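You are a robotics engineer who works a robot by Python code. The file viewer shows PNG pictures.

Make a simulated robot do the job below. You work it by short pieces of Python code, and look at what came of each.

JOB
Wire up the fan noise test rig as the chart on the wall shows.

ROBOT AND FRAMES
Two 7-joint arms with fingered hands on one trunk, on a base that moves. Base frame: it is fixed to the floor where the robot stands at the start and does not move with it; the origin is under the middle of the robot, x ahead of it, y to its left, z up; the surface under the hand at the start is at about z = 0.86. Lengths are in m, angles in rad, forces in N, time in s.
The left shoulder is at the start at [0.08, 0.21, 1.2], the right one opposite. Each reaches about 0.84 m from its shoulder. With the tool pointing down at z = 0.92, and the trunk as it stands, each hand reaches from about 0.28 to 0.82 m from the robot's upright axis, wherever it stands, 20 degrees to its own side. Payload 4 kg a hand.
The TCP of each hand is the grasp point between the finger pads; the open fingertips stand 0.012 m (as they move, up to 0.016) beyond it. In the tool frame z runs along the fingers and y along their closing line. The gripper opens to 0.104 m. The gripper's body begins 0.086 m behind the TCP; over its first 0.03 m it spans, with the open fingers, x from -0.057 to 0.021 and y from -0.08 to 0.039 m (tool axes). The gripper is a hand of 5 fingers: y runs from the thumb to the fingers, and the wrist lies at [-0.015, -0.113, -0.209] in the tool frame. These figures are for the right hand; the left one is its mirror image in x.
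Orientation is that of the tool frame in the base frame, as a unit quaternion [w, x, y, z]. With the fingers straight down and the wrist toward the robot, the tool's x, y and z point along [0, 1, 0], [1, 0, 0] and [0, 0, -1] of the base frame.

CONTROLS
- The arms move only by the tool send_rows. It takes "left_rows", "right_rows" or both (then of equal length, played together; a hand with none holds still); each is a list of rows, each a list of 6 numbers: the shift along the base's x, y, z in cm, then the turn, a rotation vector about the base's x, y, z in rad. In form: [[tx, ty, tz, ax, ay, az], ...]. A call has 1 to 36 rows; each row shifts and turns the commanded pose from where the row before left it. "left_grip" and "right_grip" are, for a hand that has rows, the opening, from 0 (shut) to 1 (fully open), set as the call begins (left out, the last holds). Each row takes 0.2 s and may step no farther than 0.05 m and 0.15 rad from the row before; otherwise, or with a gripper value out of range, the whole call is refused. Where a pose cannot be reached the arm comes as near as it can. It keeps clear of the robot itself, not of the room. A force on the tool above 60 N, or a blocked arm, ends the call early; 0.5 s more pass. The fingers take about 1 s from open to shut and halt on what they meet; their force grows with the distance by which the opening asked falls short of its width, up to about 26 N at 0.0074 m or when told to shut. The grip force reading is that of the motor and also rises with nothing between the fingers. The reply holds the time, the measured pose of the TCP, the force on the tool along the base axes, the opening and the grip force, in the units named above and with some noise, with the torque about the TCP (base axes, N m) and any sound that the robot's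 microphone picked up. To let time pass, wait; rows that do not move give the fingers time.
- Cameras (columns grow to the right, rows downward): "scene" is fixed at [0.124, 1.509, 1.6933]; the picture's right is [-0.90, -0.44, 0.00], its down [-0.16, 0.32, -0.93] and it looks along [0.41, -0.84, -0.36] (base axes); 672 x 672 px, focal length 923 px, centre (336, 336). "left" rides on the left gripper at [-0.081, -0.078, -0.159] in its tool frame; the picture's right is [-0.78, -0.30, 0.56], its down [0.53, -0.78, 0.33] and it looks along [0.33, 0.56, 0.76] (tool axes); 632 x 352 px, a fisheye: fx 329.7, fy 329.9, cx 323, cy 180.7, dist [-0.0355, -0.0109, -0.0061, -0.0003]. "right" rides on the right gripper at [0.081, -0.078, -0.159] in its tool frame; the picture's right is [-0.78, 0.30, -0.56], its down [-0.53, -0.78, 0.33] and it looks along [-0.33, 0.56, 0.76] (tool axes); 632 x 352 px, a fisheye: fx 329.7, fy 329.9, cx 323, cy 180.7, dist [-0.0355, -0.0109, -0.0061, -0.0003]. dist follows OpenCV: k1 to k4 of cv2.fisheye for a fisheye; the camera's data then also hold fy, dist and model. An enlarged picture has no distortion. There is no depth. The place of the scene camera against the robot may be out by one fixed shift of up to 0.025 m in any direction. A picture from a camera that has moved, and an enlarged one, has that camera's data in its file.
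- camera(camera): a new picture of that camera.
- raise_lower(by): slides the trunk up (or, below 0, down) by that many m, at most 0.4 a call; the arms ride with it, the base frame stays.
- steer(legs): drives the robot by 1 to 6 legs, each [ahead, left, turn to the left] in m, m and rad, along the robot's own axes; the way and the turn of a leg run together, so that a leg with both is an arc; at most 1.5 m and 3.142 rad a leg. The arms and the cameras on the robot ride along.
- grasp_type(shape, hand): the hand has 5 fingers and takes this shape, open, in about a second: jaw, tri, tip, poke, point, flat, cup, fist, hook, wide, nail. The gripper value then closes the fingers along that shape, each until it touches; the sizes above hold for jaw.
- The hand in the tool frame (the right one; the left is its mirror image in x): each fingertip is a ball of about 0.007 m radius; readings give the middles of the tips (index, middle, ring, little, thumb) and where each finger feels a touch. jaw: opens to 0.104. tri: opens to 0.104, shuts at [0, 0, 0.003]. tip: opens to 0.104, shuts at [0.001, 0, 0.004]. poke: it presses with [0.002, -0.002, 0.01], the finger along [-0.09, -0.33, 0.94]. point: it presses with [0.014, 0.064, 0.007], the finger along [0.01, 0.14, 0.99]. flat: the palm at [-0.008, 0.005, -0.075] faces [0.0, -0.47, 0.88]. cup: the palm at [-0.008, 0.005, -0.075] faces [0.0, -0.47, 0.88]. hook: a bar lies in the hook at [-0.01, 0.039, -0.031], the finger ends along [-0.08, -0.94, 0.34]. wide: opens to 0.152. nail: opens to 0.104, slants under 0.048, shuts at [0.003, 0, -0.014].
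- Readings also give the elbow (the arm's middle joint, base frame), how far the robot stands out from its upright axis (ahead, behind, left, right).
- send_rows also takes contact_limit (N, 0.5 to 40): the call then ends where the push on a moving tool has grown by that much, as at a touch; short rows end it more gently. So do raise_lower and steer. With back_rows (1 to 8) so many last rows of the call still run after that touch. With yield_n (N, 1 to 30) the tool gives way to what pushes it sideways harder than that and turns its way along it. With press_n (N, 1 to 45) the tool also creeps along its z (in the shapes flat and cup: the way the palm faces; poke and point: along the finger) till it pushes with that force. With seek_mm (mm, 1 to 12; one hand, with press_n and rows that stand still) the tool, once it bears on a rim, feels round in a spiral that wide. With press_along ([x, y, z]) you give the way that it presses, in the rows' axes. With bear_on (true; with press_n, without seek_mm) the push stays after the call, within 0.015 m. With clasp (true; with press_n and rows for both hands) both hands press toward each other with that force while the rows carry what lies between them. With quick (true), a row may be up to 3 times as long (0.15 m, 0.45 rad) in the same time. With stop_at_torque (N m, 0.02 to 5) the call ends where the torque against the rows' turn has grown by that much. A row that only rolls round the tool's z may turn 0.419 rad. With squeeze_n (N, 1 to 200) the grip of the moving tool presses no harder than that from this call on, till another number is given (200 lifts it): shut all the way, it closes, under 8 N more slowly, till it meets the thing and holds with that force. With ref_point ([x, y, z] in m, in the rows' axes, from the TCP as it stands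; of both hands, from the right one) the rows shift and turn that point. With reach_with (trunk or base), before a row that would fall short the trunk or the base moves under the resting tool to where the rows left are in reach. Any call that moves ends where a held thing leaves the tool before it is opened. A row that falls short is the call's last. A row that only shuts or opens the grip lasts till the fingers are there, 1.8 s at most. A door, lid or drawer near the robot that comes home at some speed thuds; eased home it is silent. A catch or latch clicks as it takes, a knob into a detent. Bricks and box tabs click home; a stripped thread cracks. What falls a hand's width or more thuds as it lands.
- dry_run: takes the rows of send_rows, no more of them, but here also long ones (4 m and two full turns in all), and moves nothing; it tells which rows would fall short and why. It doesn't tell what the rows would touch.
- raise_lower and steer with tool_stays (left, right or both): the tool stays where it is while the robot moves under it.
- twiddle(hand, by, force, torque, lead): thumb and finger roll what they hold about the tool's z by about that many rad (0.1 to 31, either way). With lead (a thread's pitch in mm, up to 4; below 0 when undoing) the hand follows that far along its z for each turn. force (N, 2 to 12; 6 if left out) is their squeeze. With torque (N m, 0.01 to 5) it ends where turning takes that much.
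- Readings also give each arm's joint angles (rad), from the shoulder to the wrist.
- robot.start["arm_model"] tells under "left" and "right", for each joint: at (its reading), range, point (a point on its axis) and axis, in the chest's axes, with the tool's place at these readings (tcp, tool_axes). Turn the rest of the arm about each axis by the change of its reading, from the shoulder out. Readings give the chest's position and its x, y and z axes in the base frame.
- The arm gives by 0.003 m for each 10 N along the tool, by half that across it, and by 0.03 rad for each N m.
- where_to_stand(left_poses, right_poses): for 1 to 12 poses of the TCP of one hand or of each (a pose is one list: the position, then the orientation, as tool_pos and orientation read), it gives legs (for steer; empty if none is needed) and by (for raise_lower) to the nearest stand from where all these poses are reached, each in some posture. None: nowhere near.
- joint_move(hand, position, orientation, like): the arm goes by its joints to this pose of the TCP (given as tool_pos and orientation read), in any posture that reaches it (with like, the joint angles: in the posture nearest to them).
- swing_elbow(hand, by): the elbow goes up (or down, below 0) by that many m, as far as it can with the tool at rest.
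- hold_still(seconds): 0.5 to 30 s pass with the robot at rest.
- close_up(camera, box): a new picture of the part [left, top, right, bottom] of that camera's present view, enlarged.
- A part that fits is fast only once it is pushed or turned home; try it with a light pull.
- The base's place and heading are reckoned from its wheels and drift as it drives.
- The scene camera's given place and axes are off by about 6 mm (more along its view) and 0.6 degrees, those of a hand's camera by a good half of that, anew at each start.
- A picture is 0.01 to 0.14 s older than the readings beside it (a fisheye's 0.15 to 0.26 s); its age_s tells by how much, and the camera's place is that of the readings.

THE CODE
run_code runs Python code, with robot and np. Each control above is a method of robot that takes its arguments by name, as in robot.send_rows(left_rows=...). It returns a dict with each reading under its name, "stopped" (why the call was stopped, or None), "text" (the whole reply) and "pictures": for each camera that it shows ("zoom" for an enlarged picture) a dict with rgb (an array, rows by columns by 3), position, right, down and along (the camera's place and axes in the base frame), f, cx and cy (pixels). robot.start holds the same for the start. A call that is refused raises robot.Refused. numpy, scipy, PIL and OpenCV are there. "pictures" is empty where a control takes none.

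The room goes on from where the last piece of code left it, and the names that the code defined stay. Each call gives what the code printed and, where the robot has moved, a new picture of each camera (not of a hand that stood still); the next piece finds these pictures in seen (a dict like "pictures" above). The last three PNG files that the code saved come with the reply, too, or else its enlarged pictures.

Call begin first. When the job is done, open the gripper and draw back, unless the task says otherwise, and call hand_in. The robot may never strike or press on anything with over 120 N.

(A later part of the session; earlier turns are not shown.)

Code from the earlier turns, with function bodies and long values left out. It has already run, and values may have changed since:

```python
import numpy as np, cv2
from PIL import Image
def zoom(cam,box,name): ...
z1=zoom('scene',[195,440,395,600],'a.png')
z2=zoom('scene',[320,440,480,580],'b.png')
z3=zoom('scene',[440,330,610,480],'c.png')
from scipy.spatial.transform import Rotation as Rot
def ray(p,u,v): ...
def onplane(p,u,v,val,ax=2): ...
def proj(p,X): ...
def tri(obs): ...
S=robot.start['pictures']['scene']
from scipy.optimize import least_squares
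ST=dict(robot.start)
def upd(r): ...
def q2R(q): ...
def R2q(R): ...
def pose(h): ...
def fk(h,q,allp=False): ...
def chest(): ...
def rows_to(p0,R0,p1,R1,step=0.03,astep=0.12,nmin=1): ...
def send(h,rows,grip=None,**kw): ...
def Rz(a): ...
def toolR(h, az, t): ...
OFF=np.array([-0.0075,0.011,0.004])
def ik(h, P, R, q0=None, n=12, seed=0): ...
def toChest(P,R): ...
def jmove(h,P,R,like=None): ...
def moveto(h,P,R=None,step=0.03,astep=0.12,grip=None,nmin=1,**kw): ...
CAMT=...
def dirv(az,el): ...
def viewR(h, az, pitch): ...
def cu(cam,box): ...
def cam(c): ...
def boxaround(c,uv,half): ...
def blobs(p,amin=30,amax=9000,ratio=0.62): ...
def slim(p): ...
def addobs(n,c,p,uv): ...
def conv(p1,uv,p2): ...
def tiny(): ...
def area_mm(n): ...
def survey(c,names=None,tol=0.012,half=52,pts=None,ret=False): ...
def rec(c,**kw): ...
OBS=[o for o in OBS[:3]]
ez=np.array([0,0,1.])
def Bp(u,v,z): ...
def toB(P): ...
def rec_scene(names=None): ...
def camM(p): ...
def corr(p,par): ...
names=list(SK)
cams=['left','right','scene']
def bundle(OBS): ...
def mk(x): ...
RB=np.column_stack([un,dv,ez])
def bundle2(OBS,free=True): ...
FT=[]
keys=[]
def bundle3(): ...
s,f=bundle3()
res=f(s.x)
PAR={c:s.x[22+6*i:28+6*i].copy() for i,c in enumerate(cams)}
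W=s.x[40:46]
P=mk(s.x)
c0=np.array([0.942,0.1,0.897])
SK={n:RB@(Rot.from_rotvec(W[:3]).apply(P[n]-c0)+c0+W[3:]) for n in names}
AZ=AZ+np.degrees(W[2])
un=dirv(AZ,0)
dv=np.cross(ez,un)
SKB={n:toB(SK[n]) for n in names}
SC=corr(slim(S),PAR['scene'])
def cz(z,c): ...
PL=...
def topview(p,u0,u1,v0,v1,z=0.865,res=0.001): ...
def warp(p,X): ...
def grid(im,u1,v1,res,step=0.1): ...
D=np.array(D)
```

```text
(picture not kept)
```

```python
FR=dict(az=np.radians(AZ),o=np.zeros(3))   # odom = Rz(az) b + o
def b2o(P,R=None):
    M=Rz(FR['az']); Po=M@np.array(P,float)+FR['o']; return Po if R is None else (Po,M@R)
def o2b(P,R=None):
    M=Rz(FR['az']).T; Pb=M@(np.array(P,float)-FR['o']); return Pb if R is None else (Pb,M@R)
def picB(p):
    q=dict(p); q['position'],M=o2b(p['position'],camM(p)); q['right'],q['down'],q['along']=M.T; return q
SCB=picB(SC)
def fix(p,c):
    if c=='scene':
        q=dict(p)
        for k in ['position','right','down','along']: q[k]=SCB[k]
        return q
    return picB(corr(p,PAR[c]))
def camB(c): return fix(cam(c),c)
def cuB(c,box): return fix(cu(c,box),c)
def poseB(h): return o2b(*pose(h))
def baseB():
    x,y,a=ST['robot x, y, heading']; p=o2b([x,y,0]); return np.array([p[0],p[1],np.degrees(a-FR['az'])])
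def go(h,P,R=None,step=0.03,astep=0.12,grip=None,nmin=1,quiet=False,**kw):
    if R is None: R=poseB(h)[1]
    r=moveto(h,*b2o(P,R),step=step,astep=astep,grip=grip,nmin=nmin,**kw)
    p1,R1=poseB(h); e=np.linalg.norm(p1-P); ea=np.linalg.norm(Rot.from_matrix(R1@R.T).as_rotvec())
    if not quiet and (e>0.004 or ea>0.03): print('go: off by',(p1-P).round(4),round(ea,3))
    return r
def rel(h,d,n=1,w=(0,0,0),grip=None,**kw):
    M=Rz(FR['az']); row=list(map(float,list(M@np.array(d,float)/n*100)+list(M@np.array(w,float)/n)))
    return send(h,[row]*n,grip,**kw)
def jgo(h,P,R,like=None): return jmove(h,*b2o(P,R),like=like)
def dry(h,P,R):
    p0,R0=pose(h); rows=rows_to(p0,R0,*b2o(P,R),step=0.05,astep=0.15)
    return robot.dry_run(**{h+'_rows':rows[:36]})['text']
def drive(u,v,hd):
    b=baseB(); d=Rz(-np.radians(b[2]))@np.array([u-b[0],v-b[1],0]); legs=[]
    if np.linalg.norm(d)>0.005: legs.append([float(d[0]),float(d[1]),0.0])
    if abs(hd-b[2])>1: legs.append([0.0,0.0,float(np.radians(hd-b[2]))])
    r=upd(robot.steer(legs=legs))
    print('base',baseB(),r['stopped']); return r
def robP(x,y,z):
    b=baseB(); return np.array([b[0],b[1],0])+Rz(np.radians(b[2]))@np.array([x,y,z])
def park(h):
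    sg=1 if h=='left' else -1
    return jgo(h,robP(0.42,0.26*sg,1.10),viewR(h,baseB()[2],20))
print(baseB())
r=park('right'); r=park('left'); print(r['stands out'],r['left_elbow'],r['right_elbow'])
```

```text
[ 0.0027  0.0015 13.8436]
margin 0.22 [-0.79  1.71  1.32  2.35 -0.85 -1.63 -1.51]
margin 0.2 [-0.89  1.68  1.29  2.37 -0.85 -1.58 -1.44]
Traceback (most recent call last):
  File "code24", line 46, in <module>
    r=park('right'); r=park('left'); print(r['stands out'],r['left_elbow'],r['right_elbow'])
                       ~~~~^^^^^^^^
  File "code24", line 44, in park
    return jgo(h,robP(0.42,0.26*sg,1.10),viewR(h,baseB()[2],20))
  File "code24", line 30, in jgo
    def jgo(h,P,R,like=None): return jmove(h,*b2o(P,R),like=like)
                                     ~~~~~^^^^^^^^^^^^^^^^^^^^^^^
  File "code7", line 9, in jmove
    r=upd(robot.joint_move(hand=h,position=[float(a) for a in P],orientation=R2q(R),like=[float(a) for a in like]))
          ~~~~~~~~~~~~~~~~^^^^^^^^^^^^^^^^^^^^^^^^^^^^^^^^^^^^^^^^^^^^^^^^^^^^^^^^^^^^^^^^^^^^^^^^^^^^^^^^^^^^^^^^
Refused: it found no way there; nothing moved
at 56 s; pictures: scene, right
```

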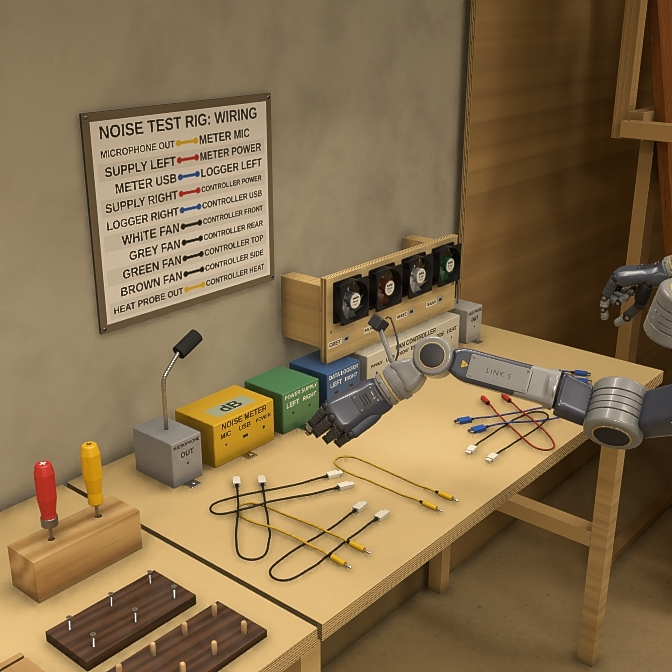

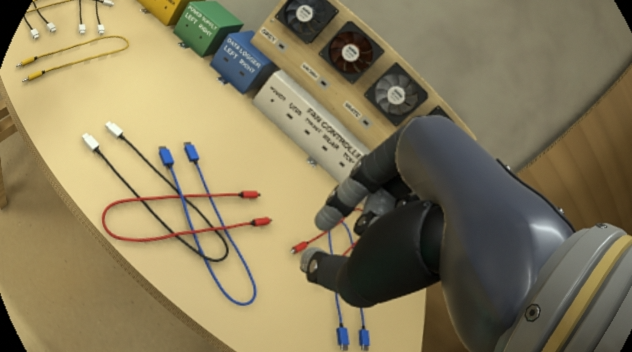

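```python
r=go('left',[0.55,0.45,1.03]); print(r['stands out'],o2b(r['left_elbow']),o2b(r['right_elbow']),r['left_joint angles'],r['right_joint angles'])
P=robP(0.36,-0.40,1.10); R=viewR('right',baseB()[2]-60,10); print(dry('right',P,R))
```

```text
[0.662, 0.272, 0.368, 0.321] [0.2363 0.1469 0.9939] [0.2723 0.0827 1.2173] [-0.52, 0.867, 0.841, 1.597, -0.752, -1.152, 1.038] [-0.768, 1.644, 1.311, 2.347, -0.805, -1.676, -1.47]
every row is in reach
right fingertips at the last pose, as now bent (base frame): [[0.371, -0.41, 1.099], [0.35, -0.394, 1.147], [0.334, -0.397, 1.154], [0.323, -0.401, 1.161], [0.357, -0.387, 1.095]]
at 58 s; pictures: scene, left
```

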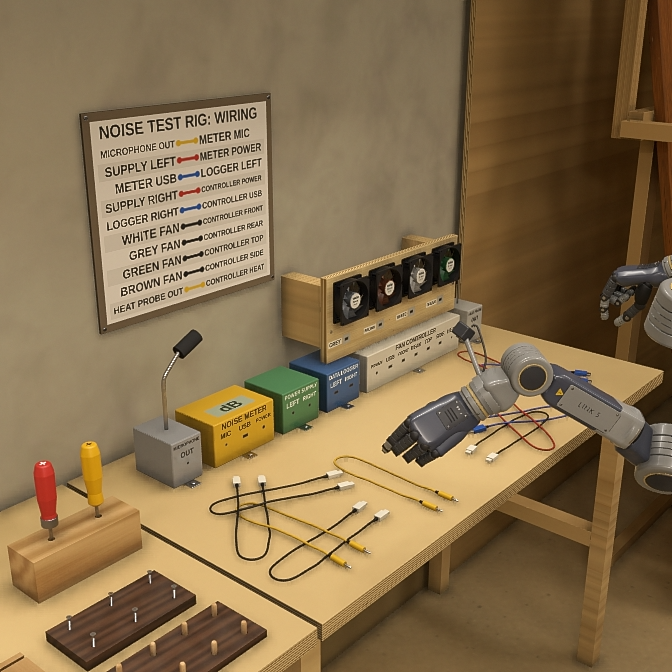

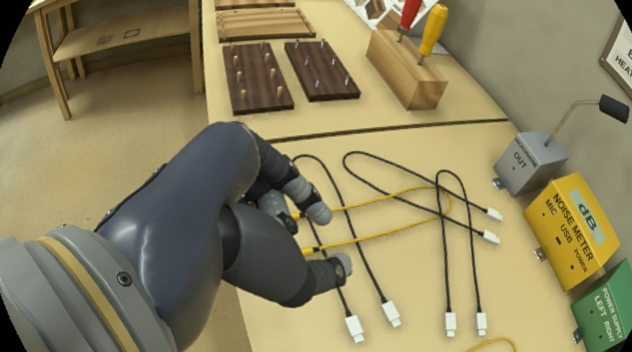

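```python
r=go('right',P,R); print(r['stands out'],o2b(r['right_elbow']),r['right_joint angles'])
r=upd(robot.swing_elbow(hand='right',by=-0.25)); print(r['stands out'],o2b(r['right_elbow']),r['right_joint angles'],r['stopped'])
r=go('right',P,viewR('right',baseB()[2]-95,0)); print(r['stands out'],o2b(r['right_elbow']),r['right_joint angles'])
L=camB('right')
X=lambda z,res,u1,v1,H,Wd: np.dstack(np.broadcast_arrays((u1-res*np.arange(H))[:,None],(v1-res*np.arange(Wd))[None,:],z))
def top(p,u0,u1,v0,v1,z=0.865,res=0.001,step=0.1):
    Xg=np.dstack(np.broadcast_arrays(np.arange(u1,u0,-res)[:,None],np.arange(v1,v0,-res)[None,:],z)); return grid(warp(p,Xg),u1,v1,res,step)
Image.fromarray(top(L,-0.6,1.0,-1.5,0.2,z=0,res=0.003,step=0.2)).save('a.png')
```

```text
[0.662, 0.272, 0.368, 0.442] [0.2928 0.0656 1.183 ] [-0.677, 1.539, 1.15, 2.208, -1.412, -1.215, -0.52]
[0.662, 0.272, 0.369, 0.442] [ 0.3409 -0.0945  1.0055] [-0.117, 0.93, 0.52, 2.206, -0.977, -1.965, -0.234] None
[0.662, 0.272, 0.368, 0.44] [ 0.3478 -0.0159  1.0762] [-0.356, 1.197, 0.778, 1.902, -1.595, -1.805, 0.237]
at 64 s; pictures: scene, right, a.png
```

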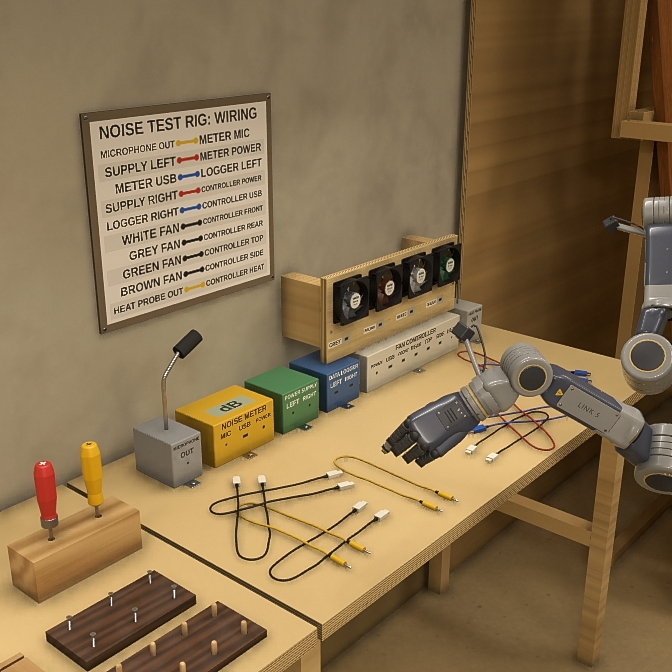

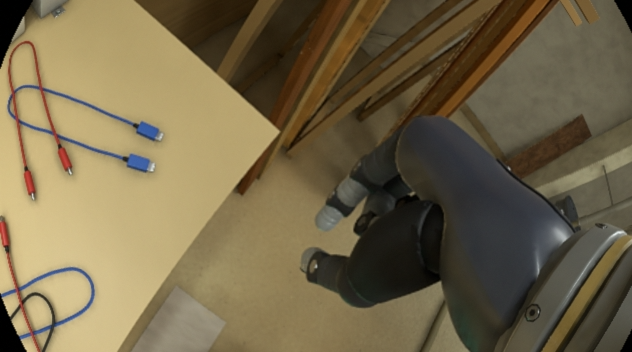

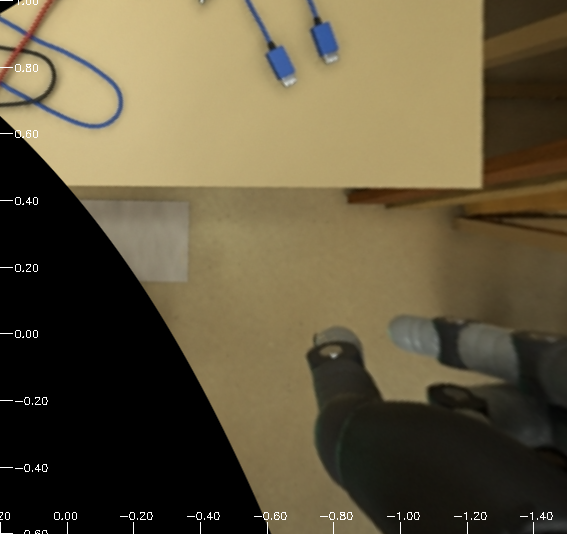

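```python
R0_=fix(robot.start['pictures']['right'],'right'); L0_=fix(robot.start['pictures']['left'],'left')
for nm,p,uv in [('now1',L,(177,287)),('now2',L,(226,322)),('r0',R0_,(141,310)),('l0',L0_,(569,265))]:
    print(nm,onplane(p,*uv,0.0))
print(tri([(R0_,141,310),(L0_,569,265)]))
r=go('right',robP(0.40,-0.36,1.10),viewR('right',baseB()[2]-60,-20)); print(r['stands out'],o2b(r['right_elbow']),r['right_joint angles'])
L2=camB('right'); Image.fromarray(top(L2,-0.4,0.8,-0.8,0.6,z=0,res=0.003,step=0.2)).save('a.png')
```

```text
now1 [ 0.3901 -0.3612  0.    ]
now2 [ 0.1579 -0.3619  0.    ]
r0 [ 0.394  -0.0071  0.    ]
l0 [ 0.4054 -0.017   0.    ]
(array([ 0.3976, -0.0008,  0.096 ]), [0.003877773163962386, 0.0038777731639622645])
[0.662, 0.272, 0.368, 0.435] [0.3575 0.0084 1.2067] [-0.403, 1.62, 1.119, 1.744, -1.611, -1.731, -0.307]
at 65 s; pictures: scene, right, a.png
```

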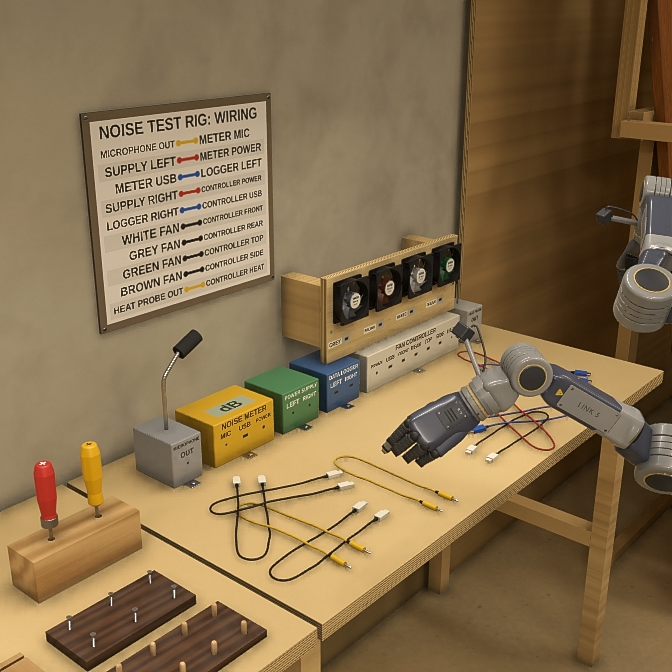

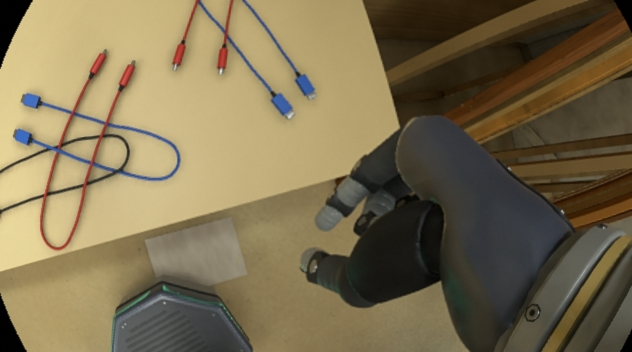

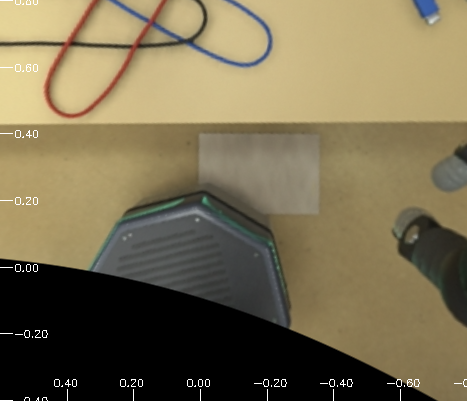

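```python
def fkB(h,q):
    p,R,pts,ax=fk(h,q,True); c,C=chest(); hd=ST['robot x, y, heading'][2]
    f=lambda x:o2b(c+Rz(hd)@OFF+C@x)
    return f(p),Rz(FR['az']).T@C@R,np.array([f(x) for x in pts])
for q in [[0.35,0.45,0,2.1,0,-0.9,0],[0.5,0.3,0,2.3,0,-1.3,0],[0.3,0.2,0,2.35,0,-1.2,0]]:
    p,R,pts,ax=fk('right',q,True); print(q,p,pts[3],pts[5],R[:,2],R[:,1])
```

```text
[0.35, 0.45, 0, 2.1, 0, -0.9, 0] [ 0.5628 -0.3793 -0.0436] [ 0.1915 -0.2579 -0.2837] [ 0.3347 -0.3122 -0.025 ] [ 0.7892 -0.2839 -0.5445] [ 0.5094 -0.1925  0.8386]
[0.5, 0.3, 0, 2.3, 0, -1.3, 0] [ 0.4665 -0.4112 -0.1302] [ 0.1468 -0.2525 -0.297 ] [ 0.2691 -0.3211 -0.0311] [ 0.529  -0.2838 -0.7997] [ 0.7001 -0.3865  0.6003]
[0.3, 0.2, 0, 2.35, 0, -1.2, 0] [ 0.4855 -0.3285 -0.1312] [ 0.124  -0.231  -0.3022] [ 0.2695 -0.2781 -0.0434] [ 0.6137 -0.1837 -0.7678] [ 0.7321 -0.2317  0.6406]
at 65 s; pictures: none, as the robot has not moved
```

```python
QPARK=[0.5,0.3,0,2.3,0,-1.2,0]
def qgo(h,q):
    p,R,_=fkB(h,q); return jgo(h,p,R,like=q)
def park(h): return qgo(h,QPARK)
r=park('right'); print(r['stands out'],o2b(r['right_elbow']),r['right_joint angles'],poseB('right')[0])
r=drive(0.15,-0.08,-10); print(r['stands out'],poseB('left')[0],o2b(r['left_elbow']))
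```

```text
[0.662, 0.272, 0.368, 0.438] [0.2914 0.0581 1.1366] [-0.663, 1.36, 1.618, 2.293, -0.054, -1.155, -1.368] [ 0.5427 -0.2732  1.1031]
base [ 0.1466 -0.0806 -9.705 ] None
[0.661, 0.272, 0.369, 0.437] [0.8309 0.1117 1.0302] [ 0.4199 -0.0409  0.997 ]
at 71 s; pictures: scene, right, left
```

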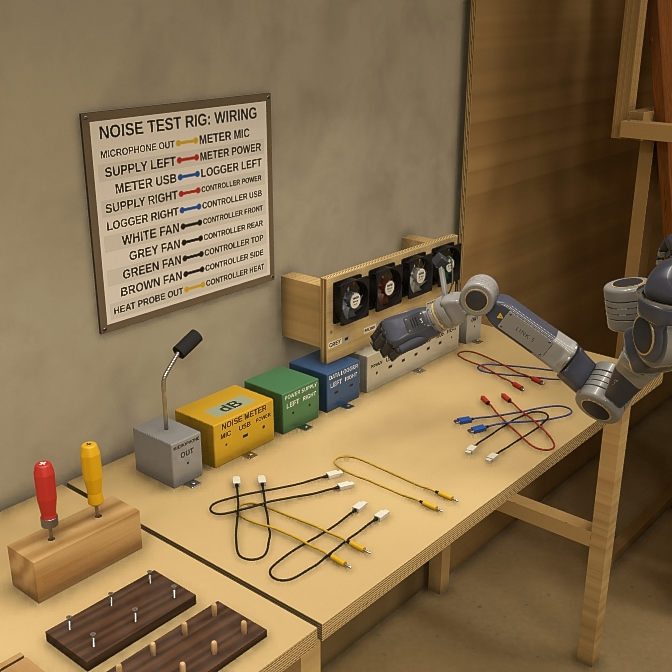

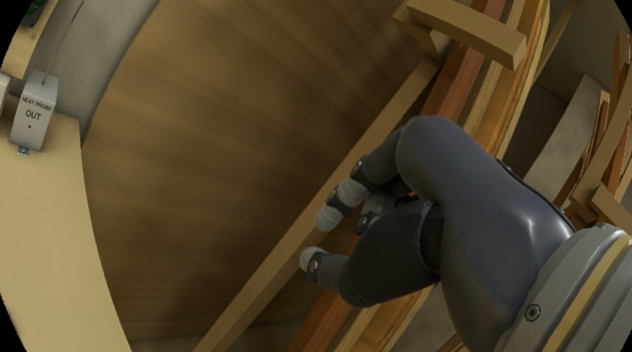

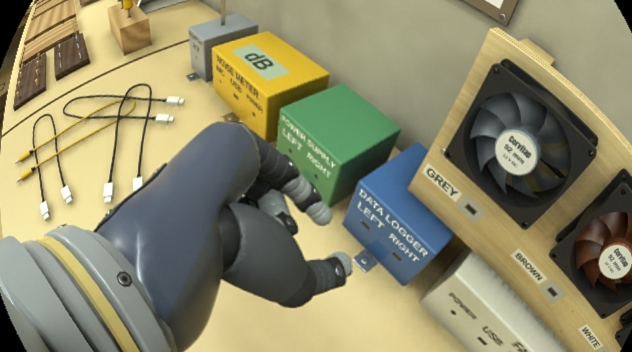

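```python
r=upd(robot.swing_elbow(hand='right',by=-0.3)); print(r['stands out'],o2b(r['right_elbow']),r['right_joint angles'],r['stopped'],poseB('right')[0])
USED=set()
def survB(c,nms=None,tol=0.015,half=52,show=None):
    L=camB(c); found={}; todo=[]; W,H=(672,672) if c=='scene' else (632,352)
    for n in (nms or SKB):
        if n in USED and nms is None: continue
        uv=proj(L,SKB[n]); d=SKB[n]-L['position']
        if d@L['along']>0.5*np.linalg.norm(d) and 20<uv[0]<W-20 and 14<uv[1]<H-14 and (c=='scene' or np.linalg.norm(d)<0.5): todo.append((n,uv))
    ims=[]
    while todo:
        c0=todo[0][1]; grp=[t for t in todo if np.abs(t[1]-c0).max()<1.3*half]
        u=np.array([t[1] for t in grp]); ce=(u.min(0)+u.max(0))/2
        grp=[t for t in todo if np.abs(t[1]-ce).max()<0.7*half]
        if todo[0][0] not in [g[0] for g in grp]: grp=[todo[0]]; ce=c0
        z=cuB(c,boxaround(c,ce,half)); B=blobs(z); im=z['rgb'].copy()
        for n,_ in grp:
            d=SKB[n]-z['position']; g=proj(z,SKB[n]); dist=np.linalg.norm(d); sc=z['f']/(d@z['along'])
            ea=area_mm(n)*1e-6*sc*sc*abs(d[0])/(d@z['along'])
            cand=[b for b in B if np.linalg.norm(b[0]-g)<tol*sc and 0.65<b[1]/ea<1.5]
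            cv2.circle(im,(int(g[0]),int(g[1])),3,(0,0,255),-1)
            if cand:
                b=min(cand,key=lambda b:np.linalg.norm(b[0]-g)); found[n]=(slim(z),b[0],b[1]/ea); cv2.circle(im,(int(b[0][0]),int(b[0][1])),2,(255,0,0),-1)
        ims.append(im); gn=[g[0] for g in grp]; todo=[t for t in todo if t[0] not in gn]
    if show: Image.fromarray(ims[0]).save(show)
    return found
def reloc(c,apply=True,yawsig=0.01,**kw):
    f=survB(c,**kw)
    if not f: print('reloc: none found'); return None
    ce=np.mean([SKB[n] for n in f],0)
    def res(x):
        out=[]
        for n,(z,uv,a) in f.items():
            Xp=ce+Rz(x[2])@(SKB[n]-ce)+[x[0],x[1],x[3]]
            out+=list((proj(z,Xp)-uv)/z['f']*((Xp-z['position'])@z['along'])/0.0003)
        return np.array(out+[x[0]/0.02,x[1]/0.02,x[2]/yawsig,x[3]/0.0007])
    s=least_squares(res,np.zeros(4),loss='soft_l1',x_scale=0.01); x=s.x
    print('reloc',list(f),'du,dv mm',(x[:2]*1000).round(1),'yaw deg',round(np.degrees(x[2]),2),'dz',round(x[3]*1000,1),'maxres mm',round(np.abs(s.fun[:-4]).max()*0.3,2))
    if apply:
        M=Rz(FR['az']); FR['o']=FR['o']+M@(ce+[x[0],x[1],0]-Rz(x[2])@ce); FR['o'][2]=0; FR['az']+=x[2]
    return x
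x=reloc('left',tol=0.02); print(baseB()); tiny()
```

```text
[0.662, 0.272, 0.368, 0.438] [ 0.2855 -0.2905  0.9149] [-0.141, 0.379, 0.705, 2.293, -0.016, -1.199, -0.23] None [ 0.5305 -0.5497  1.1037]
reloc ['mPOW', 'sL', 'sR', 'lL', 'lR', 'cPOW', 'GREY', 'BROWN'] du,dv mm [ 0.5 -3.9] yaw deg -0.46 dz -0.7 maxres mm 0.27
[ 0.1478 -0.0832 -9.1317]
at 73 s; pictures: scene, t.png
```

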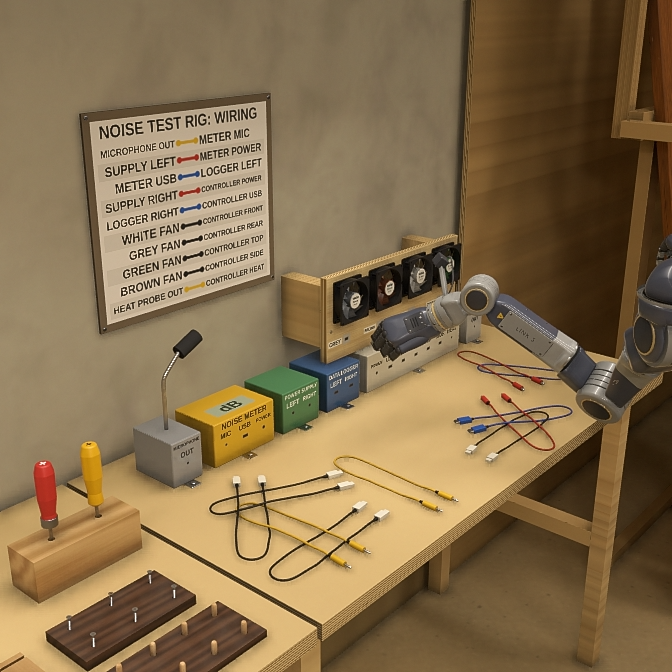

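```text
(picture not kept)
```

```python
r=go('left',[0.66,-0.10,0.96],toolR('left',-30,35),grip=0.25); print(r['left_joint angles'],o2b(r['left_elbow']))
L=camB('left')
def topz(c,ce,half=0.035,z=0.867,res=None,name=None,marks=()):
    L=camB(c); uv=proj(L,[ce[0],ce[1],z]); d=np.linalg.norm(np.array([ce[0],ce[1],z])-L['position'])
    hp=int(min(max(half/d*L['f']*1.25,53 if c!='scene' else 56),170))
    zz=cuB(c,boxaround(c,uv,hp)); res=res or half*2/600
    Xg=np.dstack(np.broadcast_arrays(np.arange(ce[0]+half,ce[0]-half,-res)[:,None],np.arange(ce[1]+half,ce[1]-half,-res)[None,:],z))
    im=warp(zz,Xg); return zz,im,(ce[0]+half,ce[1]+half,res)
zz,im,g=topz('left',[0.703,-0.122],0.05); Image.fromarray(grid(im,*g,step=0.02)).save('a.png'); Image.fromarray(zz['rgb']).save('b.png')
z=cuB('scene',[470,385,570,465]); Image.fromarray(z['rgb']).save('c.png')
```

```text
[-1.215, 0.583, 0.74, 1.745, -1.077, -1.515, 1.548] [ 0.2761 -0.0447  0.9409]
at 75 s; pictures: scene, left, a.png, b.png, c.png
```

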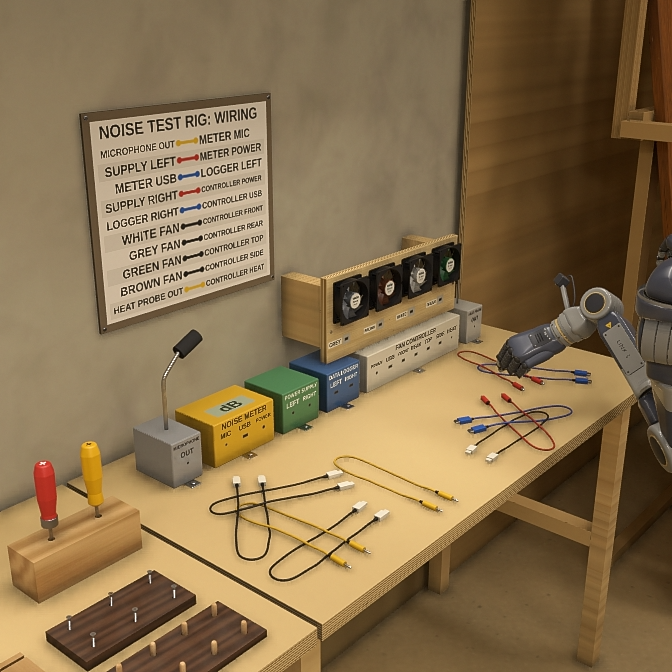

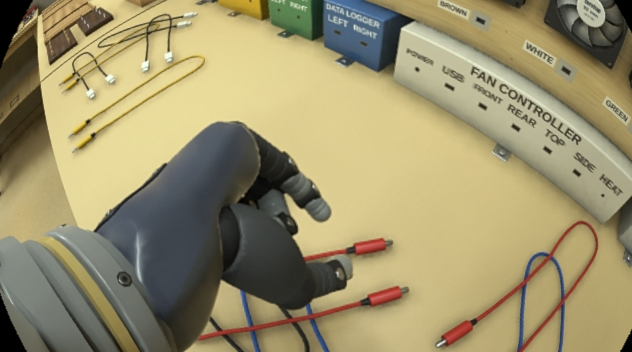

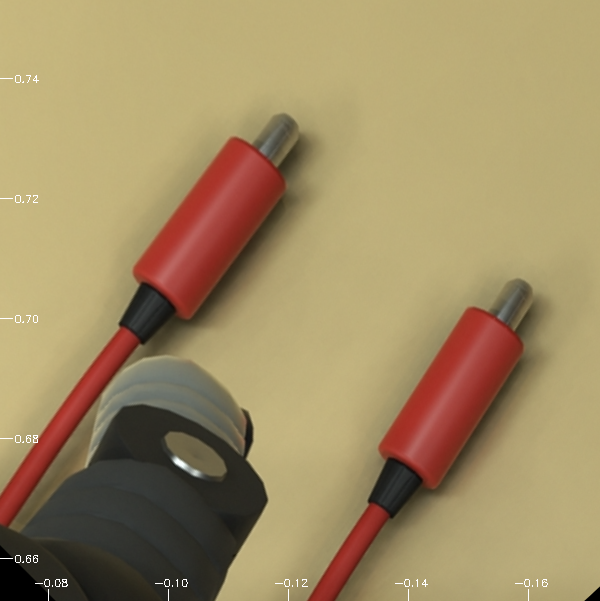

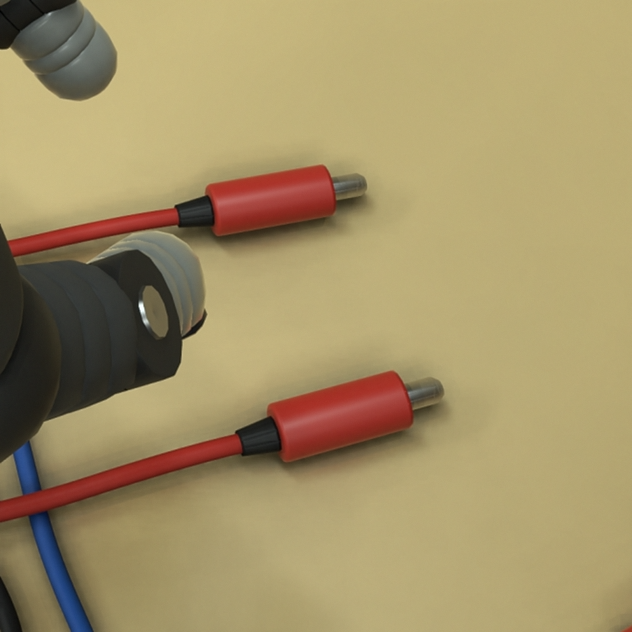

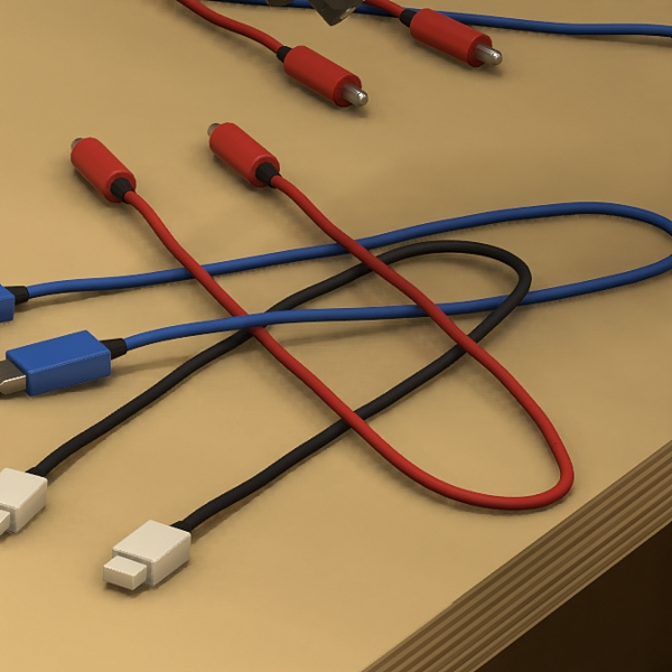

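```python
ZT=0.861
PT=dict(red=dict(L=0.028,w=0.011,h=0.011,pin=0.010,pw=0.0055,ph=0.0055,rnd=True),
        yellow=dict(L=0.028,w=0.009,h=0.009,pin=0.014,pw=0.0035,ph=0.0035,rnd=True),
        blue=dict(L=0.028,w=0.016,h=0.008,pin=0.012,pw=0.012,ph=0.0045,rnd=False),
        white=dict(L=0.020,w=0.014,h=0.009,pin=0.008,pw=0.010,ph=0.005,rnd=False))
def cmask(rgb,col):
    a=cv2.GaussianBlur(rgb,(0,0),1.0).astype(np.float32)+1; R,G,B=a[...,0],a[...,1],a[...,2]
    if col=='red': return (R>1.55*G)&(R>60)
    if col=='blue': return (B>1.3*R)&(B>50)
    if col=='yellow': return (B<0.40*R)&(G>0.6*R)&(R>70)
    if col=='white': return (B>0.78*R)&(G>135)
def findplug(c,col,ce,az,half=0.03,name='a.png',z=None):
    T=PT[col]; z=z or ZT+T['h']/2
    zz,im,(u1,v1,res)=topz(c,ce,half,z=z,res=half*2/400)
    m=cmask(im,col).astype(np.uint8); k=int(0.0055/res)|1
    m=cv2.morphologyEx(m,cv2.MORPH_CLOSE,np.ones((5,5),np.uint8))
    m=cv2.morphologyEx(m,cv2.MORPH_OPEN,cv2.getStructuringElement(cv2.MORPH_ELLIPSE,(k,k)))
    n,lab,st,cs=cv2.connectedComponentsWithStats(m)
    ids=[i for i in range(1,n) if st[i,4]*res*res>0.4*T['L']*T['w']]
    if not ids: Image.fromarray(im).save(name); print('no plug found'); return None
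    i=min(ids,key=lambda i:np.linalg.norm(cs[i]-200)); px=np.argwhere(lab==i).astype(np.float32)
    pts=np.c_[u1-px[:,0]*res,v1-px[:,1]*res]
    best=None
    for a in np.arange(az-44,az+44,0.25):
        d=dirv(a,0)[:2]; nn=np.array([-d[1],d[0]]); t=pts@nn; w=np.percentile(t,99.5)-np.percentile(t,0.5)
        if best is None or w<best[0]: best=(w,a)
    a=best[1]; d=dirv(a,0)[:2]; nn=np.array([-d[1],d[0]]); sl=pts@d; t=pts@nn
    cen=d*(sl.min()+sl.max())/2+nn*(np.percentile(t,99.5)+np.percentile(t,0.5))/2
    print(col,'centre',cen,'az',a,'len',round(sl.max()-sl.min(),4),'wid',round(best[0],4))
    im=im.copy(); f=lambda p:(int(round((v1-p[1])/res)),int(round((u1-p[0])/res)))
    cs_=[cen+d*i*(sl.max()-sl.min())/2+nn*j*best[0]/2 for i,j in [(1,1),(1,-1),(-1,-1),(-1,1)]]
    cv2.polylines(im,[np.array([f(p) for p in cs_])],True,(0,255,0),1); cv2.line(im,f(cen),f(cen+d*0.03),(0,255,0),1)
    Image.fromarray(grid(im,u1,v1,res,0.02)).save(name)
    return np.array([cen[0],cen[1],z]),a
pc,az=findplug('left','red',[0.687,-0.147],-30)
GP=np.array([0,0,0.0035])
Rg=toolR('left',az,35); r=go('left',pc+[0,0,0.03]-Rg@GP,Rg); print(r['left_joint angles'],o2b(r['left_elbow']),r['left_fingertips'])
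print(poseB('left')[0]-(pc+[0,0,0.03]-Rg@GP))
pc2,az2=findplug('left','red',pc,az,name='b.png')
```

```text
red centre [ 0.6875 -0.1477] az -32.5 len 0.0295 wid 0.0119
[-1.175, 0.579, 0.731, 1.489, -1.054, -1.365, 1.709] [ 0.2812 -0.0408  0.9404] [[0.0006, 0.0197, 0.0038], [0.0094, -0.0042, -0.0467], [0.0252, -0.0072, -0.0547], [0.0371, -0.0073, -0.0608], [0.0002, -0.0215, 0.0035]]
[ 0.0004  0.0005 -0.0022]
red centre [ 0.6913 -0.1467] az -43.0 len 0.0286 wid 0.0113
at 77 s; pictures: scene, left, a.png, b.png
```

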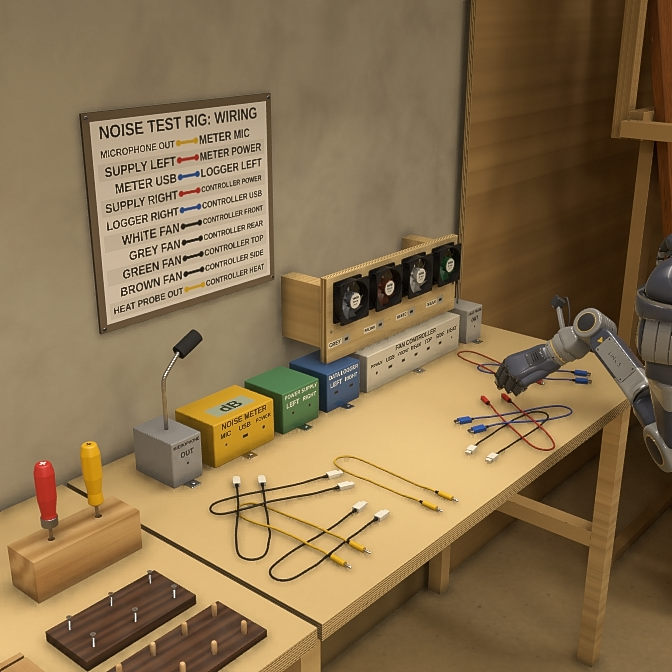

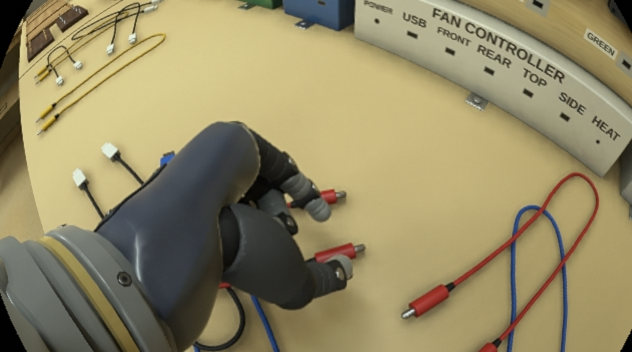

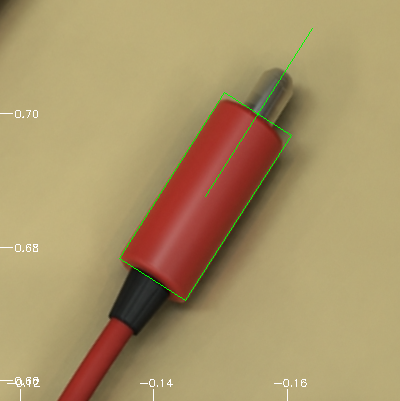

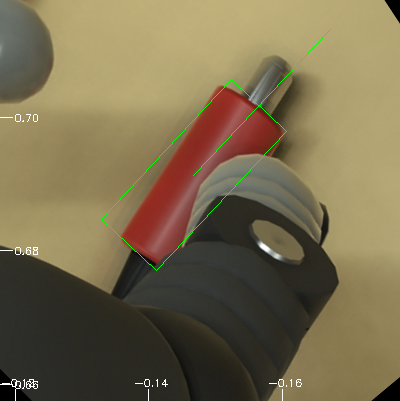

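```python
def tipsB(h):
    p,R=poseB(h); ft=np.array(ST[h+'_fingertips']); return p+R@ft[0],p+R@ft[4]
def force(h):
    k=h+'_mean force'; return Rz(FR['az']).T@np.array(ST[h+'_contact_force'])
pc=np.array([0.6885,-0.1475,pc[2]])
r=go('left',pc+[0,0,0.014]-Rg@GP,Rg,step=0.008); print(tipsB('left'))
r=rel('left',[0,0,-0.016],n=16,contact_limit=2.0); print(r['text'][:900]); print(tipsB('left'))
L=camB('left'); z=cuB('left',boxaround('left',proj(L,pc),55)); Image.fromarray(z['rgb']).save('a.png')
z=cuB('scene',boxaround('scene',proj(SCB,pc),56)); Image.fromarray(z['rgb']).save('b.png')
```

```text
(array([ 0.6964, -0.1299,  0.8811]), array([ 0.6744, -0.1648,  0.8813]))
STOPPED: stopped in row 16 (left hand): the force on the tool changed by as much as was asked; the commanded pose now lies on the row's line, as far along as the tool got
time_s: 81.0
left_tool_pos: [0.6289, -0.3062, 0.8716]
left_orientation: [0.278, 0.379, 0.874, -0.119]
left_contact_force: [0.2, -0.1, 0.1]
left_moment: [-0.01, 0.02, 0.0]
left_opening: 0.0276
left_grip_force: 0.0
left_shape: tip
left_fingertips: [[0.0006, 0.0197, 0.0038], [0.0094, -0.0042, -0.0467], [0.0252, -0.0072, -0.0547], [0.0371, -0.0073, -0.0608], [0.0002, -0.0215, 0.0035]]
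left_joint angles: [-1.182, 0.529, 0.735, 1.45, -1.044, -1.312, 1.787]
left_elbow: [0.2618, -0.0938, 0.9309]
right_tool_pos: [0.3841, -0.6606, 1.1036]
right_orientation: [0.348, 0.88, 0.301, 0.121]
right_contact_force: [0.0, 0.3, -0.4]
right_moment: [-0.01, 0.02, 0.0]
right_opening: 0.0148
right_grip_force: 0.0
right_shape: tip
right_fingertips: [[0.0005, 0.0123, 0.0034], [-0.0093, -0.0037, -0.0465], [-0.0244, -0.0075, -0.0549], [-0.0366, -0.0082, -0.0619], [0.0003, -0.0132, 0.0032]]
right_joint angles: [-0.145
(array([ 0.6976, -0.1301,  0.8682]), array([ 0.6755, -0.1649,  0.8686]))
at 81 s; pictures: scene, left, a.png, b.png
```

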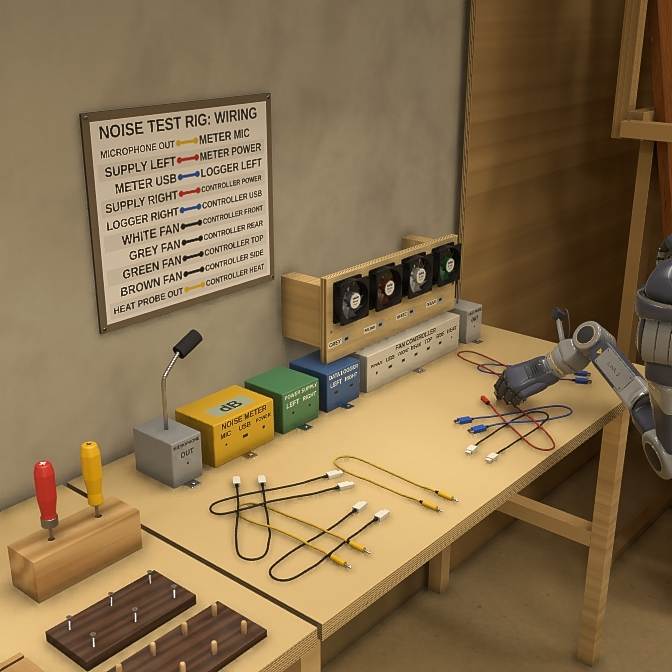

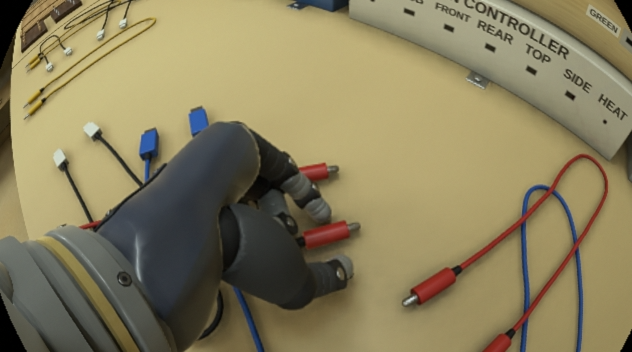

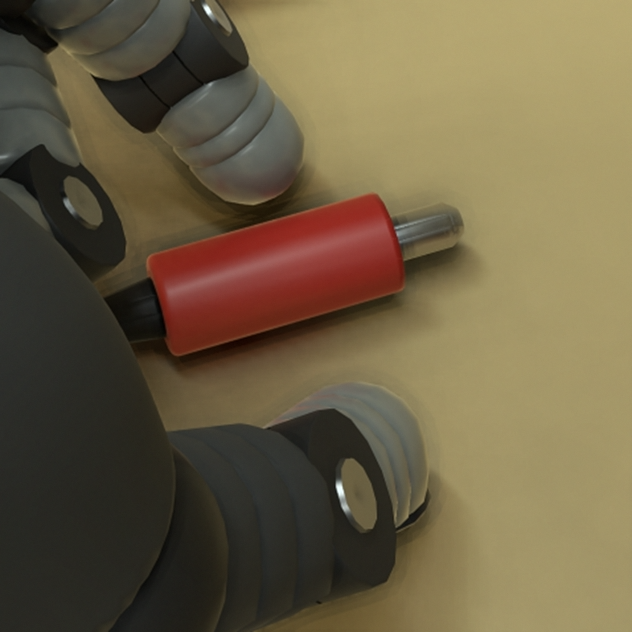

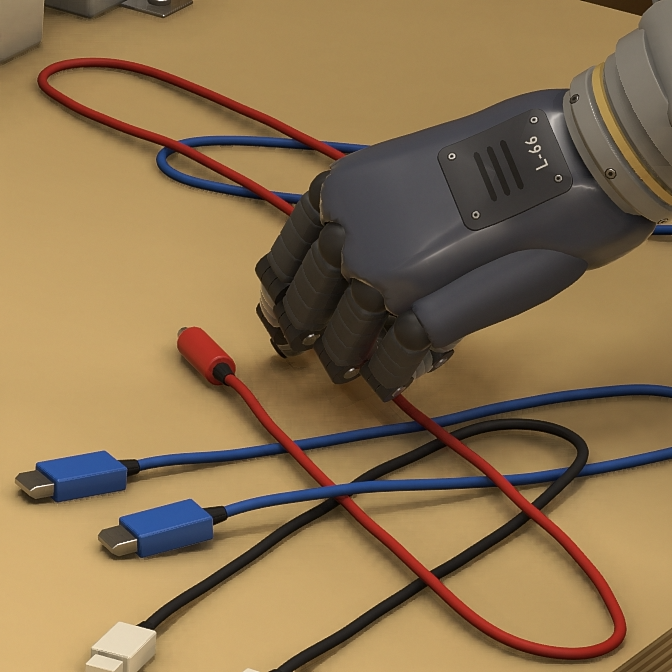

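```python
findplug('left','red',pc,az,name='a.png'); print(np.mean(tipsB('left'),0))
r=rel('left',[0,0,0],n=6,grip=0.0); print(r['left_opening'],r['left_grip_force'],r['left_fingertips'],[ (k,v) for k,v in r.items() if 'touch' in k or 'feel' in k],force('left'))
def handz(h,name=None,half=55):
    p,R=poseB(h); L=camB(h); z=cuB(h,boxaround(h,proj(L,p+R@GP+0.006*plugdir(h,R)),half))
    if name: Image.fromarray(z['rgb']).save(name)
    return z
TILT=35
def plugdir(h,R,t=None):
    t=np.radians(TILT if t is None else t); return R@np.array([np.cos(t)*(-1 if h=='left' else 1),0,np.sin(t)])
handz('left','b.png')
r=rel('left',[0,0,0.015],n=4); r=rel('left',[0,0,0],n=2); print(r['left_opening'],r['left_grip_force'],r['left_fingertips'])
handz('left','c.png')
```

```text
red centre [ 0.6889 -0.1424] az -33.0 len 0.0295 wid 0.0133
[ 0.6865 -0.1475  0.8684]
0.0039 25.8 [[-0.002, 0.0029, 0.0025], [0.0092, -0.0031, -0.0575], [0.025, -0.0061, -0.0647], [0.0373, -0.0064, -0.0681], [-0.0023, -0.0069, 0.0012]] [('left_touch', [[0.0019, 0.0032, 0.0079], None, None, None, [0.0017, -0.006, 0.0069]])] [ 0.4369 -0.0954  5.1   ]
0.0038 25.8 [[-0.002, 0.0029, 0.0025], [0.0093, -0.0039, -0.0572], [0.0246, -0.0047, -0.0662], [0.0369, -0.0052, -0.07], [-0.0008, -0.006, 0.0006]]
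at 85 s; pictures: scene, left, a.png, b.png, c.png
```

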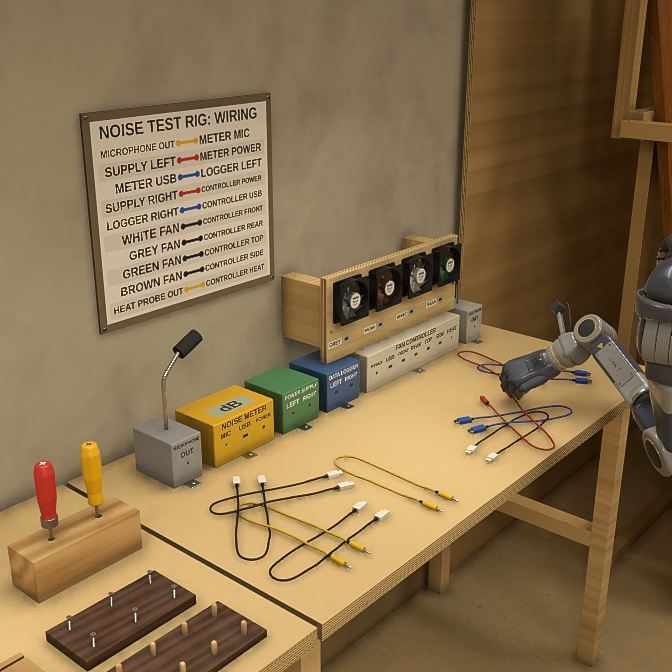

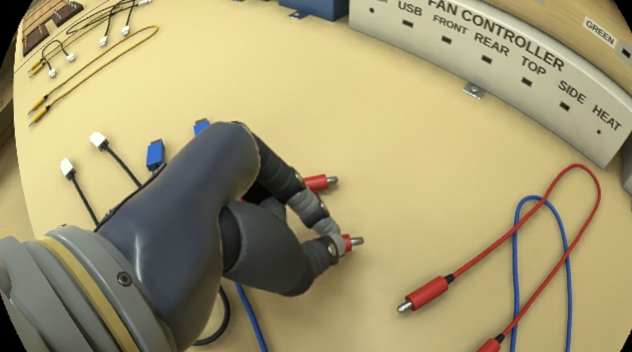

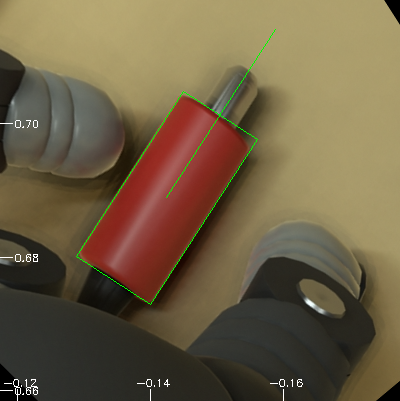

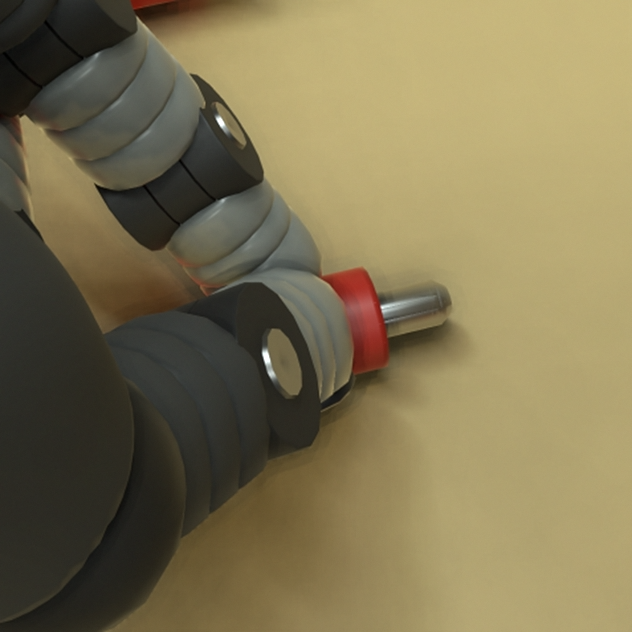

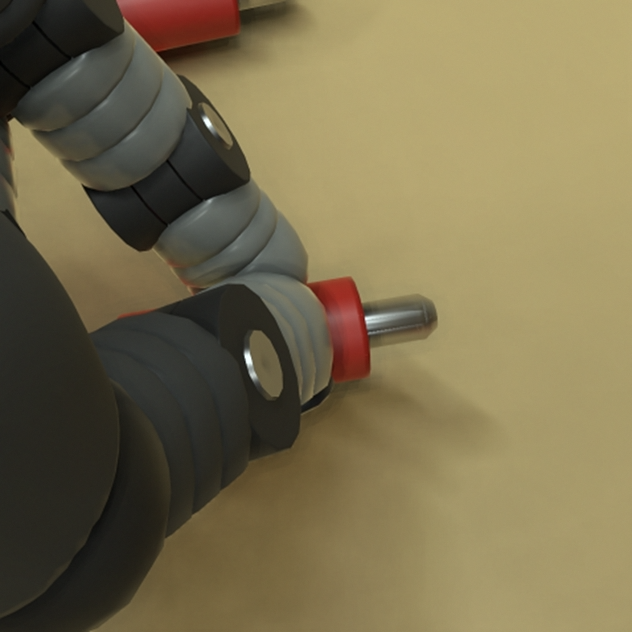

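```python
def scz(P,name=None,half=56):
    z=cuB('scene',boxaround('scene',proj(SCB,P),half))
    if name: Image.fromarray(z['rgb']).save(name)
    return z
r=go('left',[0.72,-0.10,0.92],toolR('left',25,35),step=0.012,astep=0.08); r=rel('left',[0,0,0],n=2)
print(r['left_opening'],r['left_grip_force'],r['left_fingertips'],r.get('left_touch'),r['left_joint angles'])
z=scz(poseB('left')[0]); uv=proj(z,np.mean(tipsB('left'),0)); print(uv)
Image.fromarray(z['rgb'][186:486,186:486]).resize((750,750),Image.BICUBIC).save('a.png')
handz('left','b.png')
```

```text
STOPPED: stopped in row 6 (left hand): the held thing left the tool; the commanded pose is now the measured one
go: off by [-0.0238 -0.031  -0.022 ] 0.669
0.0003 26.0 [[-0.0054, -0.0126, -0.0017], [0.0091, -0.0022, -0.0536], [0.0249, -0.0061, -0.0633], [0.0359, -0.007, -0.0677], [0.0054, 0.0076, -0.0037]] None [-1.105, 0.717, 0.707, 1.267, -1.269, -1.515, 2.037]
[345.0341 332.8824]
at 88 s; pictures: scene, left, a.png, b.png
```

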